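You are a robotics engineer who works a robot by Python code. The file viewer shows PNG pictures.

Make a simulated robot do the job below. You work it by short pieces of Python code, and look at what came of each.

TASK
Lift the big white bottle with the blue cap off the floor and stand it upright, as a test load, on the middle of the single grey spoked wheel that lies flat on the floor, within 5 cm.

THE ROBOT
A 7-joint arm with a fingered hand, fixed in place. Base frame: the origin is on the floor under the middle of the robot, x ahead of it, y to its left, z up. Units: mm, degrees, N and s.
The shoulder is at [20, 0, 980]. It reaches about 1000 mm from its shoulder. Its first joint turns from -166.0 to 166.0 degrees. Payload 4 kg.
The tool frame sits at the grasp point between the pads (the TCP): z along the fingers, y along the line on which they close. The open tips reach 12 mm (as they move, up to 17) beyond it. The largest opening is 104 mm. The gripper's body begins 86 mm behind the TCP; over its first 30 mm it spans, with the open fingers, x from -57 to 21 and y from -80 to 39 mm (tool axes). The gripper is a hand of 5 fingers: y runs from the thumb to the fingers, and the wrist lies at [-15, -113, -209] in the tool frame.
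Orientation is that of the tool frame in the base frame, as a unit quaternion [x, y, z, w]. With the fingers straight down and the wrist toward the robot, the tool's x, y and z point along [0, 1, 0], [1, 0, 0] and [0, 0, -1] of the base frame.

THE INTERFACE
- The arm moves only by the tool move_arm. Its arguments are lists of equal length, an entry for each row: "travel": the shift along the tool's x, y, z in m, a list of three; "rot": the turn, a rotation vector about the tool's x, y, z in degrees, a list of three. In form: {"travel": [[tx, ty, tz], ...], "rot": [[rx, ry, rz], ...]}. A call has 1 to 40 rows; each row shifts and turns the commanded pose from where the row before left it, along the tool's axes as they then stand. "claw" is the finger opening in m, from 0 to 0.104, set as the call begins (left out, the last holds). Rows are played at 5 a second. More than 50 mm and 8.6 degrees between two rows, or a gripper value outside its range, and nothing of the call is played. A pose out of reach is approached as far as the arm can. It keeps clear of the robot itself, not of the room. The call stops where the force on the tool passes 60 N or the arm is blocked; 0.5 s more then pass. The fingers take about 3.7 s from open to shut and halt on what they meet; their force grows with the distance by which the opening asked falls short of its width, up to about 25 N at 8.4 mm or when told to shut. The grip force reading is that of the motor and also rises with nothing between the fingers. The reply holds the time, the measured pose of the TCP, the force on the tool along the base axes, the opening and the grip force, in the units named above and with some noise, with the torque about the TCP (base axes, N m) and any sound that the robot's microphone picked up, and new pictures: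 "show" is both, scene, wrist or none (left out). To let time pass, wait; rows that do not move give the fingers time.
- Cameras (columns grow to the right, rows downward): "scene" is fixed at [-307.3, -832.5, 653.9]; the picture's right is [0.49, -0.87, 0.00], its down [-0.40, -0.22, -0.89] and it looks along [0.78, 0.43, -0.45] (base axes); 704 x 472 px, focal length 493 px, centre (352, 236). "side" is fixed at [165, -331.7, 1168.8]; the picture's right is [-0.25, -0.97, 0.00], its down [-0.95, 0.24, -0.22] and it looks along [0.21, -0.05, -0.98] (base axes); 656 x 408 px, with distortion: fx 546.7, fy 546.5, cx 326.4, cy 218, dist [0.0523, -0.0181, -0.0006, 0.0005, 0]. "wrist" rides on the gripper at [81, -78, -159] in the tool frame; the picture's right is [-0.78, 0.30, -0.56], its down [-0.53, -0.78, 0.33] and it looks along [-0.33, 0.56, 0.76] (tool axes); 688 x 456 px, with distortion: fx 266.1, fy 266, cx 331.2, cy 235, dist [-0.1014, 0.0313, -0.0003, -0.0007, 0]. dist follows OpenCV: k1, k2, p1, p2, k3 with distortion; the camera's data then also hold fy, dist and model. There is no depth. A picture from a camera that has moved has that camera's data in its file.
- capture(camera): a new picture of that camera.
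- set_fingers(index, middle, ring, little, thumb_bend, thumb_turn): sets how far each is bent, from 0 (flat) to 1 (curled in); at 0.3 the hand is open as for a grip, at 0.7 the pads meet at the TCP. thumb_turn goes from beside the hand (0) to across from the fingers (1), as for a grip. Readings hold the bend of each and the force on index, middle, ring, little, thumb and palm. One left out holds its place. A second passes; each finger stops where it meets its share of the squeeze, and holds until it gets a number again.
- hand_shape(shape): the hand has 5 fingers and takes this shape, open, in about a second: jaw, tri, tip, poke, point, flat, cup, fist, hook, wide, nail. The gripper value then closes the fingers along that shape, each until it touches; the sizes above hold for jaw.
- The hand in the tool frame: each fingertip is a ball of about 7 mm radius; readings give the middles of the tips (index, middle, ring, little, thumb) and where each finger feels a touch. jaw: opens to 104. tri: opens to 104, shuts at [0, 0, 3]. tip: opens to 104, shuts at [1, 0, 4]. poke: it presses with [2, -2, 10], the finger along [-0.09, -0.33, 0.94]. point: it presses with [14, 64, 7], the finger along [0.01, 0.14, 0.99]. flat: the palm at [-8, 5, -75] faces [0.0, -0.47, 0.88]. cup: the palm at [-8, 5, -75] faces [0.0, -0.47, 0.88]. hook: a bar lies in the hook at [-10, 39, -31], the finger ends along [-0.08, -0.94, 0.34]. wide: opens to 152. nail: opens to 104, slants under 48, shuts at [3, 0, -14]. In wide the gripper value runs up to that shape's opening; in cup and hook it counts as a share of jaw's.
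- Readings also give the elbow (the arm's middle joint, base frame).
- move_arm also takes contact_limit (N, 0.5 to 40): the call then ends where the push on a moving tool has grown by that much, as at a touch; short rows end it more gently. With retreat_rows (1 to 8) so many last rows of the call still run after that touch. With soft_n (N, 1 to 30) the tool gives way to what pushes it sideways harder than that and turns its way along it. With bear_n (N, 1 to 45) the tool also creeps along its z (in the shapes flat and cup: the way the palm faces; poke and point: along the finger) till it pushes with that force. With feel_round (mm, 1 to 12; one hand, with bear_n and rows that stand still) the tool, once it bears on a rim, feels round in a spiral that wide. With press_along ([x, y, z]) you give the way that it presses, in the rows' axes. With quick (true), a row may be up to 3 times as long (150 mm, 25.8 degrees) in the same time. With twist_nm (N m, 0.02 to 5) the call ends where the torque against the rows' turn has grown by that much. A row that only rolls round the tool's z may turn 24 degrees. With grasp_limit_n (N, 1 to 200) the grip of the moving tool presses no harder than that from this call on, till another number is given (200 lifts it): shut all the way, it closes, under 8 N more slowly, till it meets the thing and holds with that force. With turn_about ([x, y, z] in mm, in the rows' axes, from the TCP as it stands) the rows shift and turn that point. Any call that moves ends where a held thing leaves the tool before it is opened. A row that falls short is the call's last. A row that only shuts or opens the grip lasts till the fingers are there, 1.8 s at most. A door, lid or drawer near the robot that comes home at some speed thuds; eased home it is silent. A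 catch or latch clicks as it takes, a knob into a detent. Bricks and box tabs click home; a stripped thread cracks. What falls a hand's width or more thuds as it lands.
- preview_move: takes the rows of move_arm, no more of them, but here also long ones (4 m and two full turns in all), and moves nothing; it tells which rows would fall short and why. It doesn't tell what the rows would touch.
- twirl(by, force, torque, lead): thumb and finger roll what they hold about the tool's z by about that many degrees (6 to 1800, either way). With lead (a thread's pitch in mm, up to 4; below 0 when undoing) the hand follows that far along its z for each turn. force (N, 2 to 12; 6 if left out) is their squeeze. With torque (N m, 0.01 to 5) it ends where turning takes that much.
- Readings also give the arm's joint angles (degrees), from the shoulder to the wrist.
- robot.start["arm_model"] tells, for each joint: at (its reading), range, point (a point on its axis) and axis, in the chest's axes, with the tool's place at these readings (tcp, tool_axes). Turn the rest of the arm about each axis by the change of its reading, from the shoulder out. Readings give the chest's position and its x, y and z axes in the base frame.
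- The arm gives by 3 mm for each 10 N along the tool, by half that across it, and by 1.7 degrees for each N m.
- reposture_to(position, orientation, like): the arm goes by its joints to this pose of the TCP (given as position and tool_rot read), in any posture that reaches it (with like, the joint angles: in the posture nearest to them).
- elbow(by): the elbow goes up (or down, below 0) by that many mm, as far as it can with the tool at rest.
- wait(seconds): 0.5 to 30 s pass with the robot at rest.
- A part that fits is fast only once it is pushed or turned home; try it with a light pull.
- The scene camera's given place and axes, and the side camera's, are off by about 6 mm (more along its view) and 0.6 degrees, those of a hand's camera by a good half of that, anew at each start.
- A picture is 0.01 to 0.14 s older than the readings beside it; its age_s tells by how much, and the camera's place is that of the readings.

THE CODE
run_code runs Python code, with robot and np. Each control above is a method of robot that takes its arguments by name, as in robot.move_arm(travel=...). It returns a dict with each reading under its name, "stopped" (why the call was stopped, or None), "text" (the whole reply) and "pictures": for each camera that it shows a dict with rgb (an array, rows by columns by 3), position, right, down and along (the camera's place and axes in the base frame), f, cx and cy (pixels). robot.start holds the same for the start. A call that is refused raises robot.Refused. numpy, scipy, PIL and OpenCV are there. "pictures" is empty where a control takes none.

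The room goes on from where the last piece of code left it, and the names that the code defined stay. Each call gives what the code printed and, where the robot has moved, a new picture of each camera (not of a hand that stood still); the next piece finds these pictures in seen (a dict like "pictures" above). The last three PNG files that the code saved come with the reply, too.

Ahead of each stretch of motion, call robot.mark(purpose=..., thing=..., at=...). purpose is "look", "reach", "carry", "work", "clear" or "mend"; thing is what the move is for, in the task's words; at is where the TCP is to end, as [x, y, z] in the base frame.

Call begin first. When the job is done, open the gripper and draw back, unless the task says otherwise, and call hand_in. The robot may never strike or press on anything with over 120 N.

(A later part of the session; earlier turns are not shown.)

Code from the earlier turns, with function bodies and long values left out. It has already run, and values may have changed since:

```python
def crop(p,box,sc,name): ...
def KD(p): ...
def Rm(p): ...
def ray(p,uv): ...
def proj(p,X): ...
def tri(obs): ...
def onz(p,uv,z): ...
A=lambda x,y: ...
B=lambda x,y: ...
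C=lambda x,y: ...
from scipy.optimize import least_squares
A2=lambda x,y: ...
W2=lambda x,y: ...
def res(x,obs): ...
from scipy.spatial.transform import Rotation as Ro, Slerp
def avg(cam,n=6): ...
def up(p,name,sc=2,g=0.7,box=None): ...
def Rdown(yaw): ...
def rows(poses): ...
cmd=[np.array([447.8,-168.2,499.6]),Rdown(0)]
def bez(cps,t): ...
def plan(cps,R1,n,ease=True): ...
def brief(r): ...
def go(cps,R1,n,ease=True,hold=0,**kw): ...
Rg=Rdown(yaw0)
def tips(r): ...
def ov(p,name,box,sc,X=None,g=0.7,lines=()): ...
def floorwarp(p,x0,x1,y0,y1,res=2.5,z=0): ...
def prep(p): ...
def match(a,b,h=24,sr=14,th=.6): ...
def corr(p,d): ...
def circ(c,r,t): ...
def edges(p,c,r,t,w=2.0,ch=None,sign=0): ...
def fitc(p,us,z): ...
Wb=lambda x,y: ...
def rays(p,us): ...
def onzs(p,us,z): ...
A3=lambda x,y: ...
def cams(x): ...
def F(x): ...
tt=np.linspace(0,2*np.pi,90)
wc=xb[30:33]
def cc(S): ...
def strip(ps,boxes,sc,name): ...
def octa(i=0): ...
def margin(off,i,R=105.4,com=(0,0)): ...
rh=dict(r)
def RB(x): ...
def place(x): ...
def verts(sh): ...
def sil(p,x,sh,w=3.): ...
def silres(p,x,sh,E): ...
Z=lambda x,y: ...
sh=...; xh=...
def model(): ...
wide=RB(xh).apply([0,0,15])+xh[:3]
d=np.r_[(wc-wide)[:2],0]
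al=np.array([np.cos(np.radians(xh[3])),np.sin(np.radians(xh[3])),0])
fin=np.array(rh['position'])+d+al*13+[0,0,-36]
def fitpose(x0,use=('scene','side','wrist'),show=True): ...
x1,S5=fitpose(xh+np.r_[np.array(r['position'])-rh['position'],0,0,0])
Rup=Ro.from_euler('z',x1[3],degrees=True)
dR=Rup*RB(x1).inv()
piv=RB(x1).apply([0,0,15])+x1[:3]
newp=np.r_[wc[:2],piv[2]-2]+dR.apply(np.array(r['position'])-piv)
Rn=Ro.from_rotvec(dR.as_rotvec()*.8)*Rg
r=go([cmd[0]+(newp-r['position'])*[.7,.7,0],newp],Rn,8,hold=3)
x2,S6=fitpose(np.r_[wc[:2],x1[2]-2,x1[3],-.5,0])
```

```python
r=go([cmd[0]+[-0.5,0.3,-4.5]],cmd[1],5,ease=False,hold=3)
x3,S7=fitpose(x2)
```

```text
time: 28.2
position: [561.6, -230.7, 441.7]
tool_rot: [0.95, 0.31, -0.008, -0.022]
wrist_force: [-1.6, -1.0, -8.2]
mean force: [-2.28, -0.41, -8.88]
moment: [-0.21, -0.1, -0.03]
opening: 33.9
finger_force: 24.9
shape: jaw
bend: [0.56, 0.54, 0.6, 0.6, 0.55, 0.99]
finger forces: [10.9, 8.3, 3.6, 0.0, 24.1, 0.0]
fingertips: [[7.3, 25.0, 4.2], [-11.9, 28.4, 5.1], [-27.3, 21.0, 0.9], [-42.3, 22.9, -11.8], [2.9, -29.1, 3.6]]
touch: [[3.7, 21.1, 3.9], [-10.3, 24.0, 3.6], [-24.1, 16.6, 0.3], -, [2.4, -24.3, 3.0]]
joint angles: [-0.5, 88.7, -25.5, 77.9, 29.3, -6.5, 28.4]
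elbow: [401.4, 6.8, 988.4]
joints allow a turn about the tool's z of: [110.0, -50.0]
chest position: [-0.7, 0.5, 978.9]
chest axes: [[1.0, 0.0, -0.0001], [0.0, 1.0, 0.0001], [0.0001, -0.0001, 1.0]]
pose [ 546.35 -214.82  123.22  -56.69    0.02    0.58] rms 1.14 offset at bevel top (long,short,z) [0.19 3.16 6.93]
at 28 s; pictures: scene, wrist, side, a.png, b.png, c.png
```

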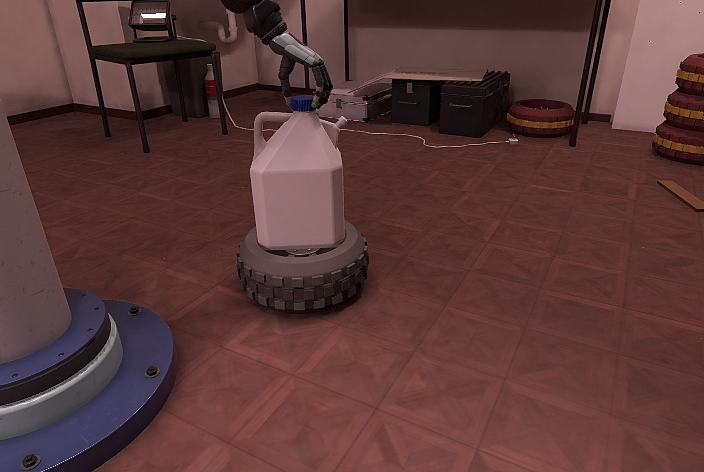

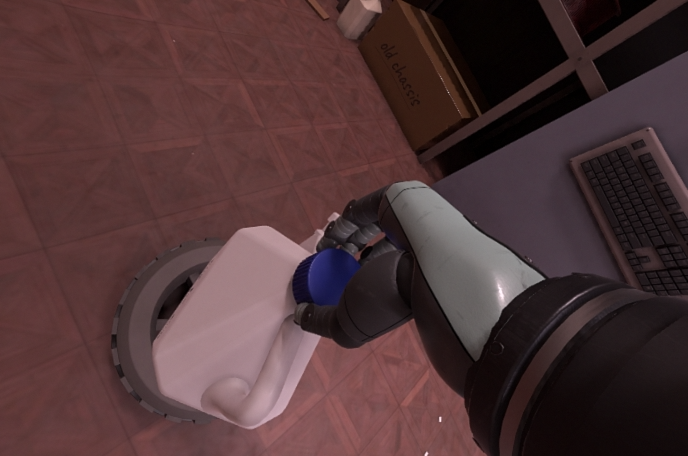

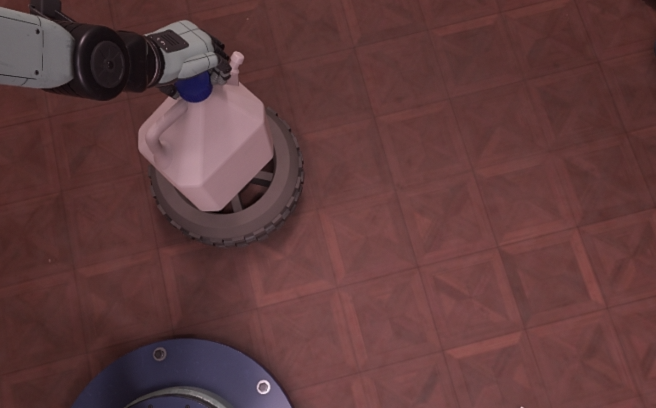

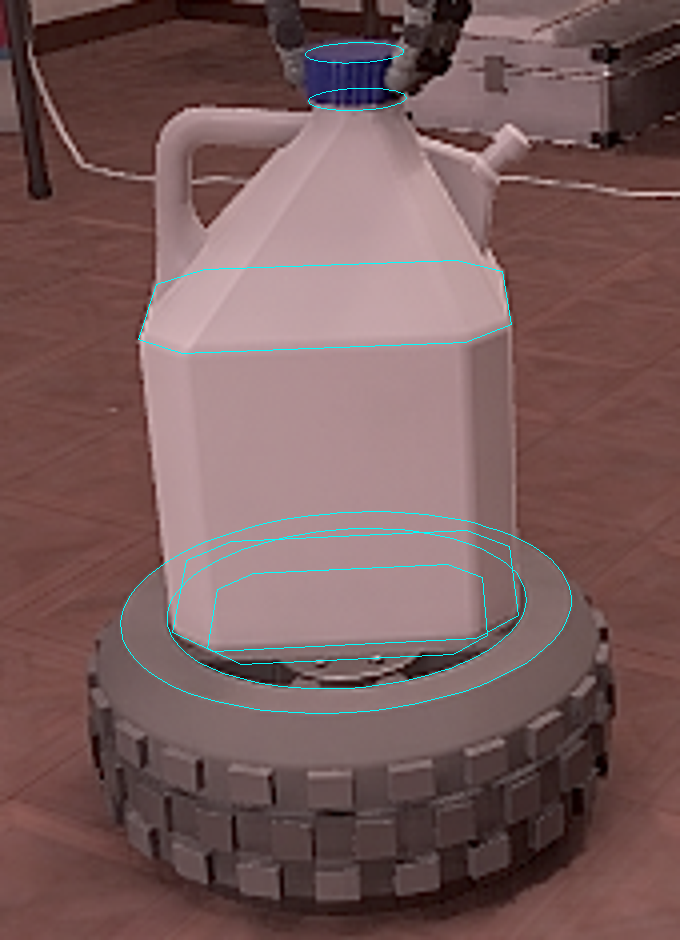

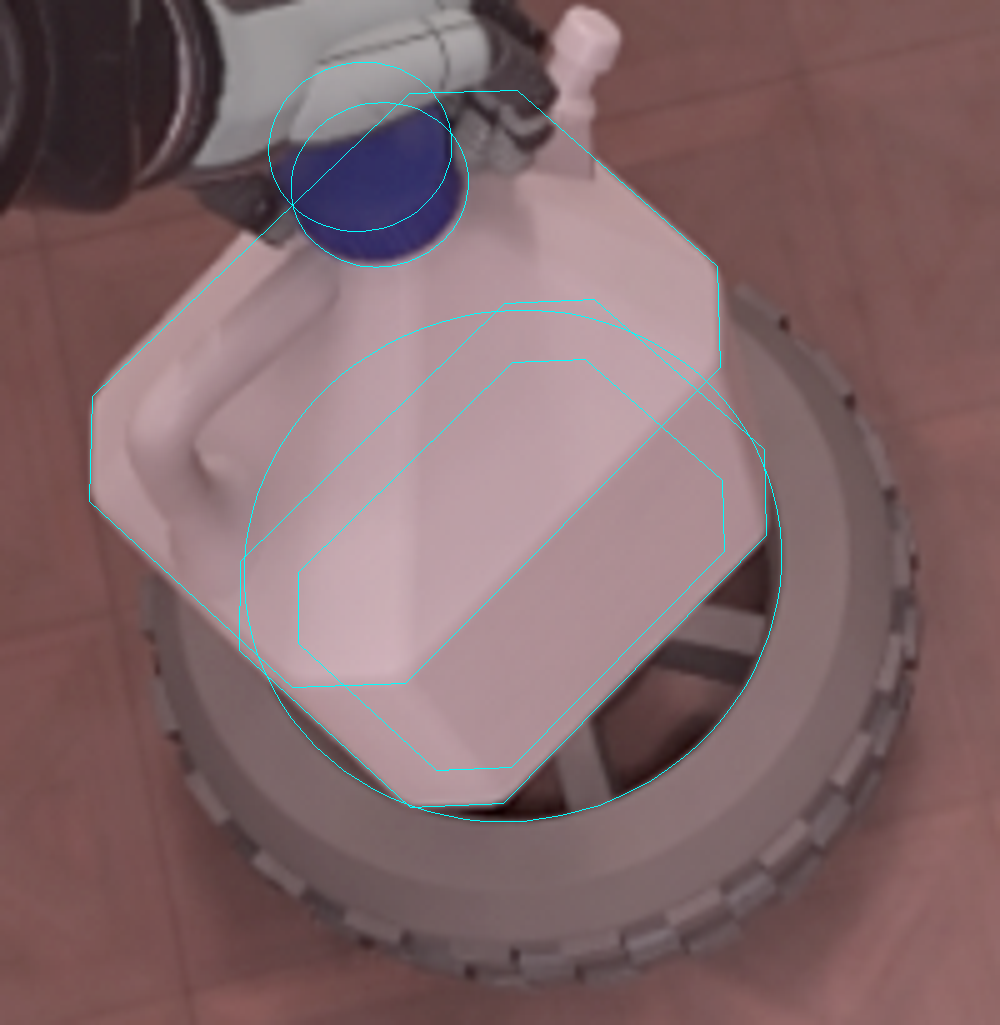

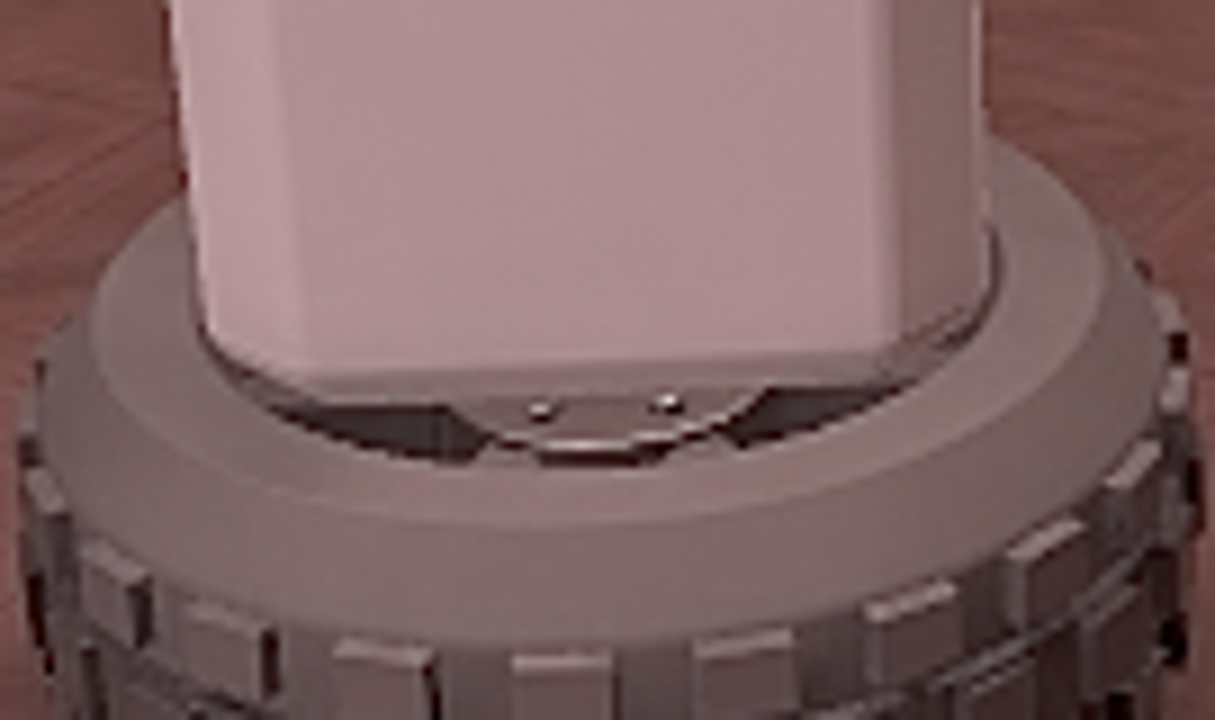

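```python
sv=np.array([-al[1],al[0],0])
r=go([cmd[0]-sv*5+[0,0,-3.5]],Ro.from_rotvec(al*0.9,degrees=True)*cmd[1],5,ease=False,hold=3)
x4,S8=fitpose(x3,show=False)
```

```text
time: 29.9
position: [557.4, -234.0, 440.0]
tool_rot: [0.95, 0.31, -0.005, -0.023]
wrist_force: [0.5, -0.4, 0.1]
mean force: [-0.39, -0.98, 0.55]
moment: [-0.2, -0.11, 0.03]
opening: 34.1
finger_force: 25.1
shape: jaw
bend: [0.56, 0.54, 0.6, 0.6, 0.55, 0.99]
finger forces: [12.1, 8.9, 4.0, 0.1, 24.4, 0.1]
fingertips: [[7.3, 25.0, 4.2], [-11.9, 28.4, 5.1], [-27.2, 20.5, 0.1], [-42.3, 22.9, -11.8], [2.9, -29.1, 3.6]]
touch: [[3.9, 21.9, 4.0], [-9.8, 23.9, 3.8], [-24.6, 17.3, 0.2], -, [2.1, -23.8, 2.7]]
joint angles: [0.7, 88.3, -24.3, 78.4, 28.4, -7.8, 28.0]
elbow: [398.3, -5.6, 988.6]
joints allow a turn about the tool's z of: [110.0, -50.0]
chest position: [-0.8, 0.6, 978.9]
chest axes: [[1.0, 0.0, 0.0], [0.0, 1.0, 0.0], [0.0, 0.0, 1.0]]
pose [ 546.32 -214.84  122.59  -56.56    0.01    1.16] rms 1.26 offset at bevel top (long,short,z) [0.2  2.97 6.3 ]
at 30 s; pictures: scene, wrist, side
```

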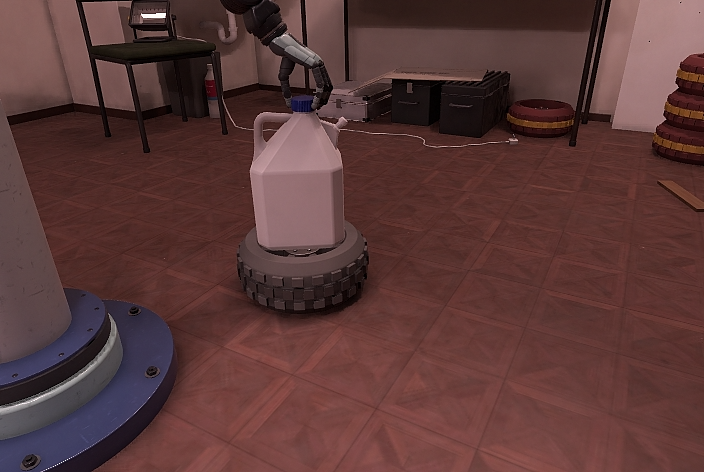

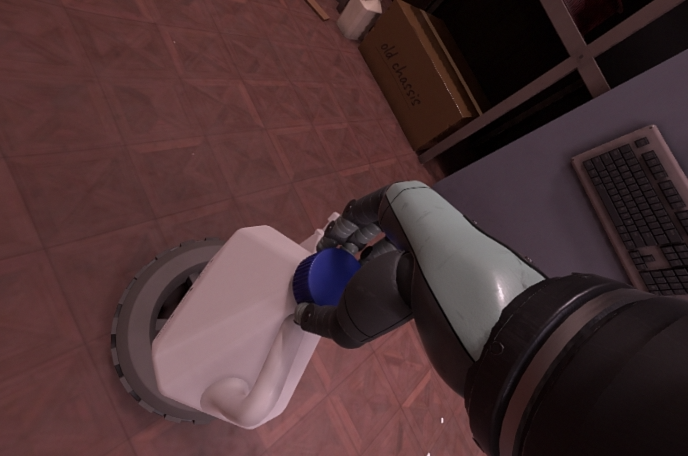

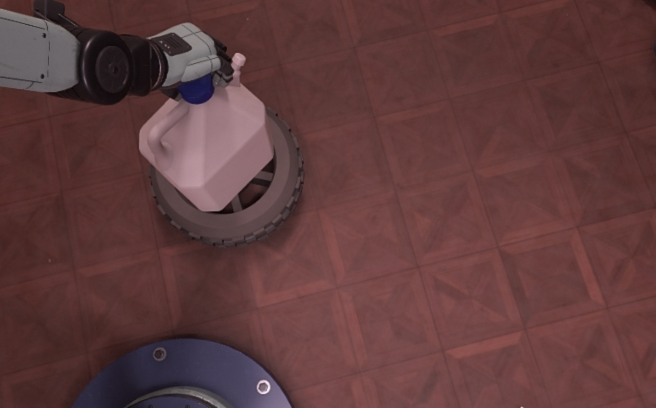

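```python
end=cmd[0]+[-60,70,135]
robot.mark(purpose='clear',thing='big white bottle with the blue cap',at=end.tolist())
r=robot.move_arm(travel=[[0,0,0]],rot=[[0,0,0]],claw=0.072);print(r['text'])
x5,S9=fitpose(x4,show=False)
if np.abs(x5[4:6]).max()<3 and max(r['finger forces'])<0.6 and r['opening']>62:
    r=go([cmd[0]+[0,0,60],cmd[0]+[0,0,105],end],Rg,10,claw=0.104)
    x6,S10=fitpose(x5,use=('scene','side'))
```

```text
time: 32.5
position: [555.3, -232.1, 440.8]
tool_rot: [0.95, 0.31, -0.005, -0.025]
wrist_force: [-0.2, 0.3, 1.0]
mean force: [0.02, 0.13, -4.06]
moment: [-0.01, 0.0, 0.04]
opening: 73.8
finger_force: 0.1
shape: jaw
bend: [0.42, 0.42, 0.42, 0.43, 0.42, 0.99]
finger forces: [0.0, 0.0, 0.0, 0.0, 0.0, 0.0]
fingertips: [[6.5, 42.8, 4.1], [-10.4, 43.9, 3.9], [-27.2, 43.8, 0.4], [-42.6, 45.5, -13.4], [0.2, -43.7, 3.2]]
joint angles: [0.9, 87.8, -24.0, 79.2, 28.1, -8.1, 27.9]
elbow: [399.5, -3.5, 996.7]
joints allow a turn about the tool's z of: [120.0, -50.0]
chest position: [-0.8, 0.6, 978.9]
chest axes: [[1.0, 0.0, 0.0], [0.0, 1.0, 0.0], [0.0, 0.0, 1.0]]
pose [ 546.47 -215.58  122.84  -56.62   -0.51    1.56] rms 1.14 offset at bevel top (long,short,z) [0.75 2.58 6.55]
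time: 35.0
position: [497.7, -164.1, 569.6]
tool_rot: [0.95, 0.312, 0.002, 0.001]
wrist_force: [0.2, -0.1, -0.5]
moment: [0.01, 0.01, -0.02]
opening: 96.7
finger_force: 0.1
shape: jaw
bend: [0.31, 0.3, 0.3, 0.31, 0.34, 0.97]
finger forces: [0.0, 0.0, 0.0, 0.0, 0.0, 0.0]
fingertips: [[4.9, 58.3, 2.7], [-11.1, 59.4, 4.2], [-28.4, 59.7, -0.6], [-43.0, 56.4, -19.7], [-0.1, -60.2, 1.9]]
joint angles: [-11.3, 67.9, -25.5, 106.8, 30.3, -15.2, 28.5]
elbow: [367.5, 67.5, 1122.0]
joints allow a turn about the tool's z of: [170.0, -360.0]
chest position: [-0.8, 0.6, 978.9]
chest axes: [[1.0, 0.0, 0.0], [0.0, 1.0, 0.0], [0.0, 0.0, 1.0]]
pose [ 546.21 -215.57  122.56  -56.42   -0.41    1.15] rms 1.34 offset at bevel top (long,short,z) [0.64 2.48 6.27]
at 36 s; pictures: scene, wrist, side, a.png, b.png, c.png
```

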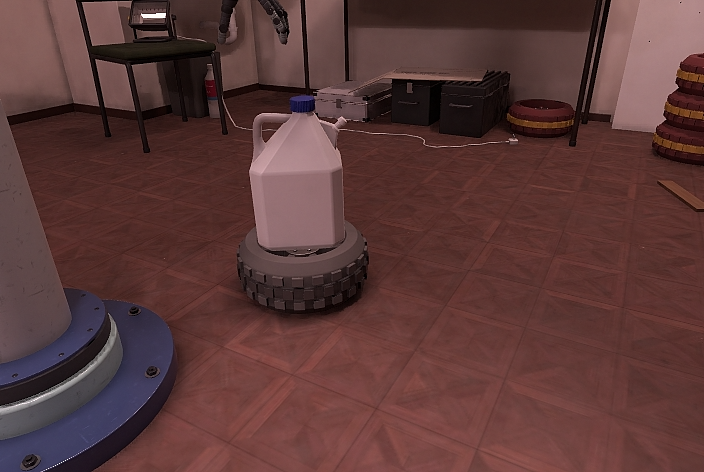

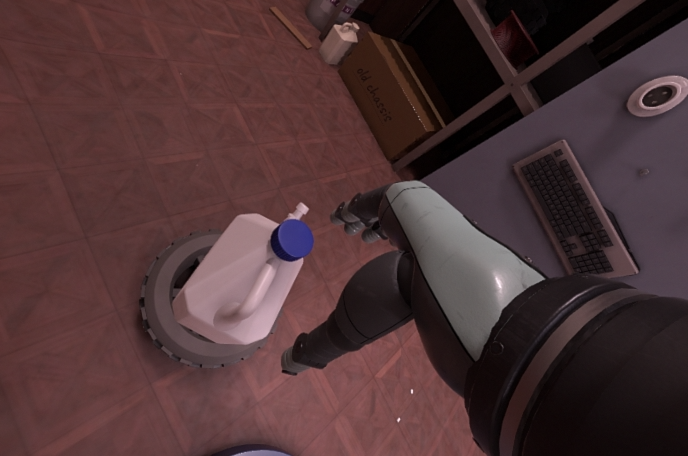

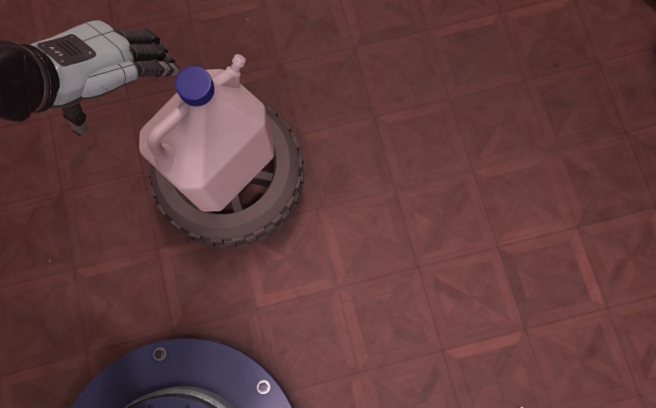

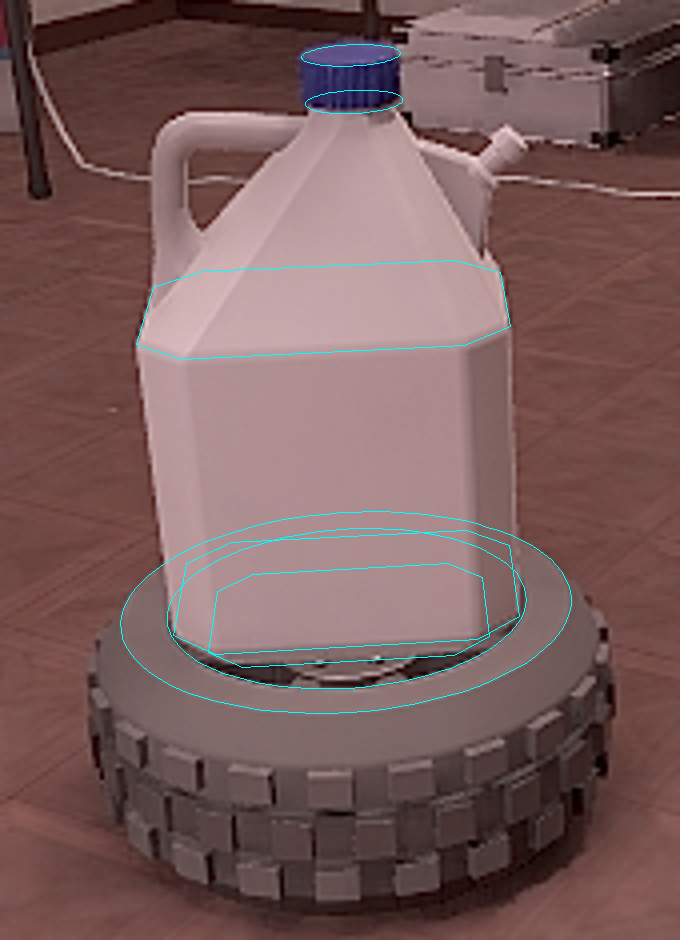

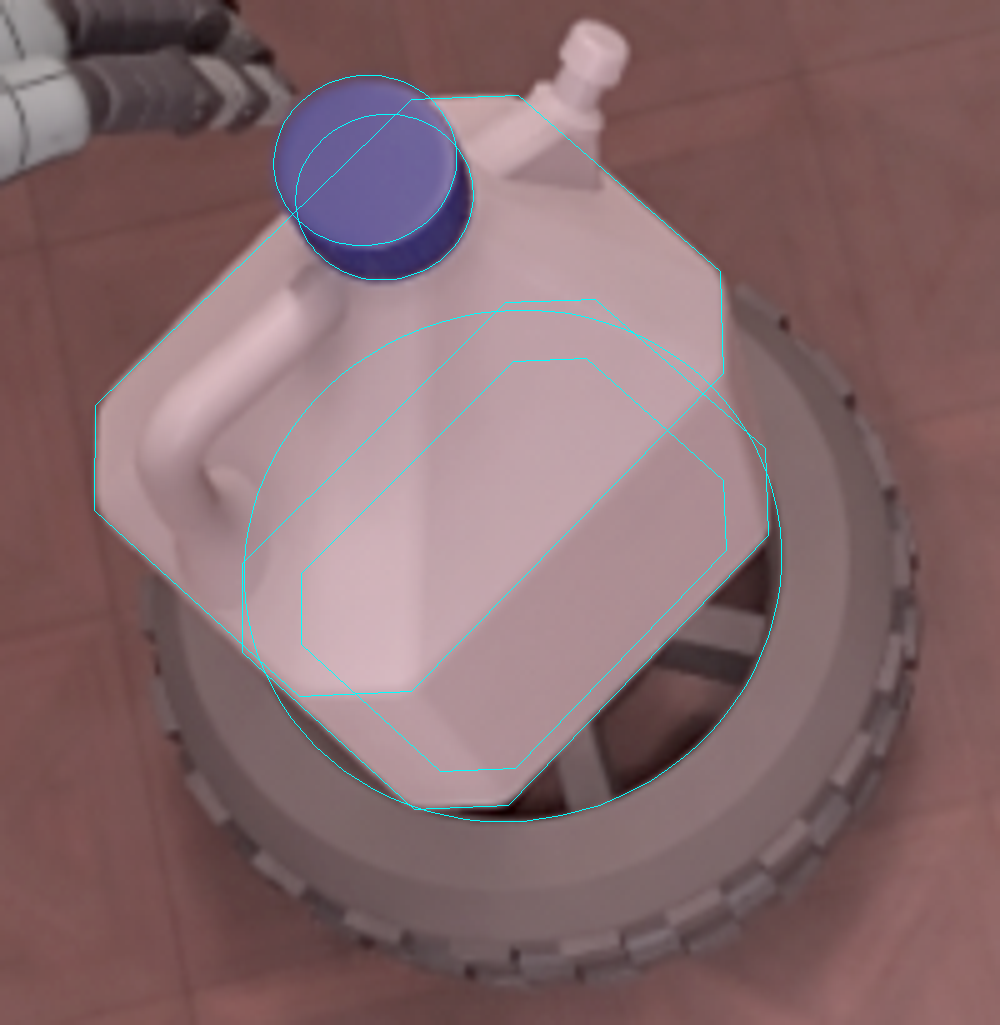

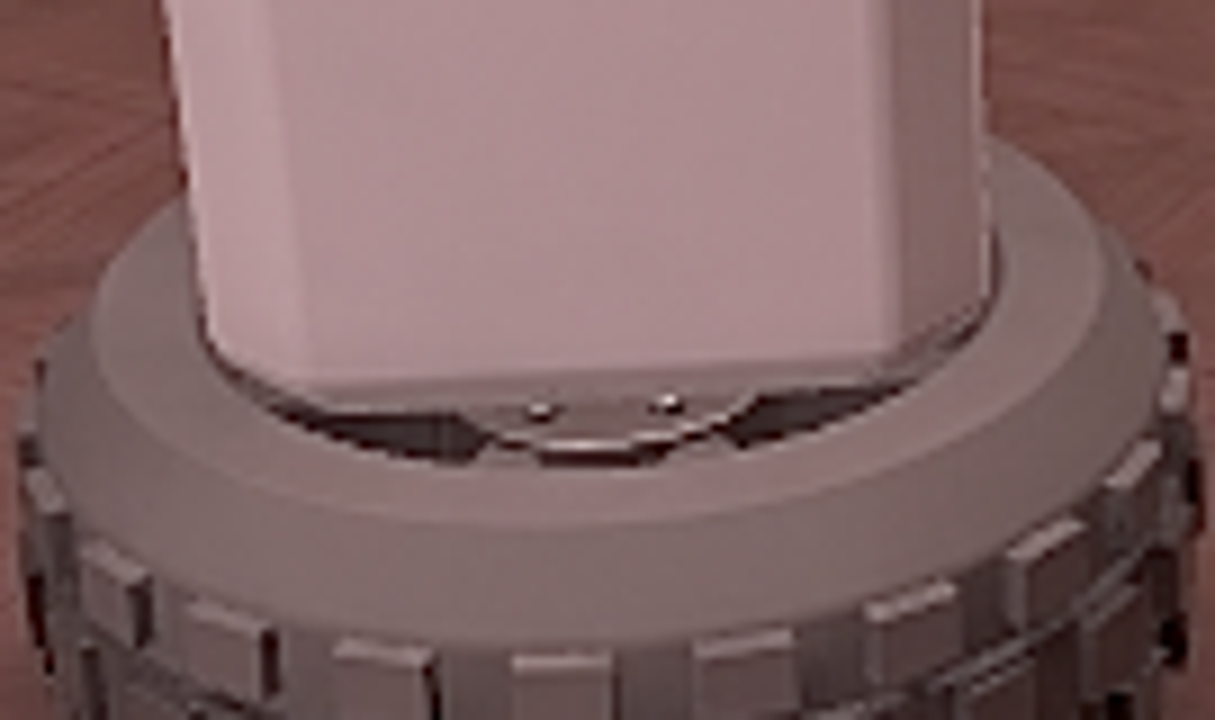

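```python
robot.wait(seconds=3)
x7,S11=fitpose(x6,use=('scene','side'),show=False);print(x7-x6)
```

```text
pose [ 546.21 -215.56  122.53  -56.42   -0.41    1.14] rms 1.35 offset at bevel top (long,short,z) [0.64 2.49 6.24]
[ 0.    0.   -0.03 -0.   -0.   -0.  ]
at 41 s; pictures: scene, wrist, side
```

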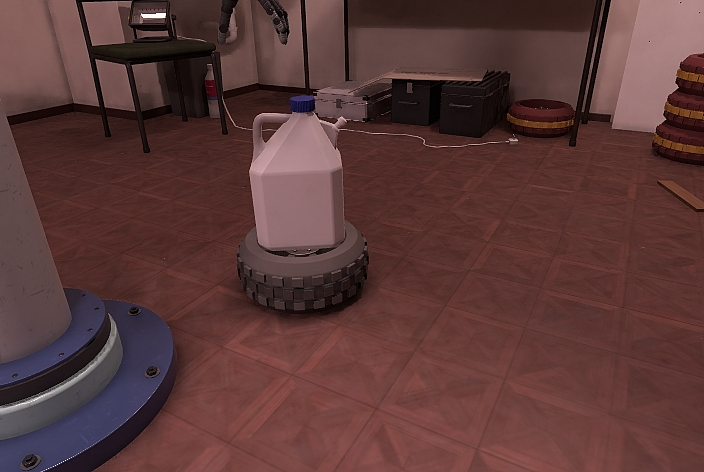

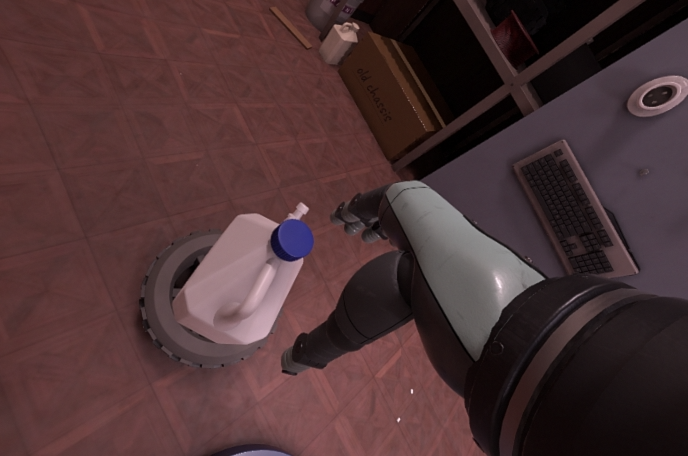

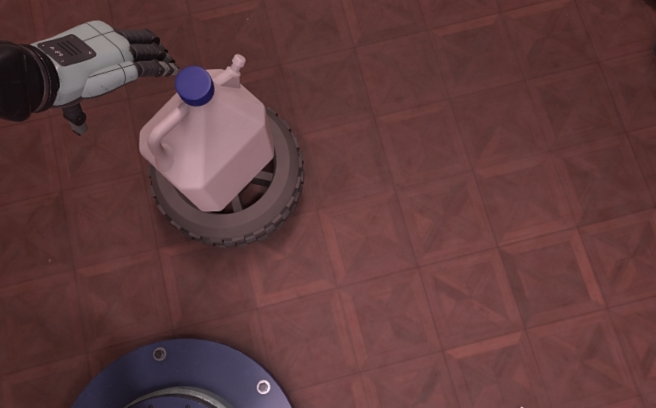

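Request:
hand_in()

```text
Handed in.
```

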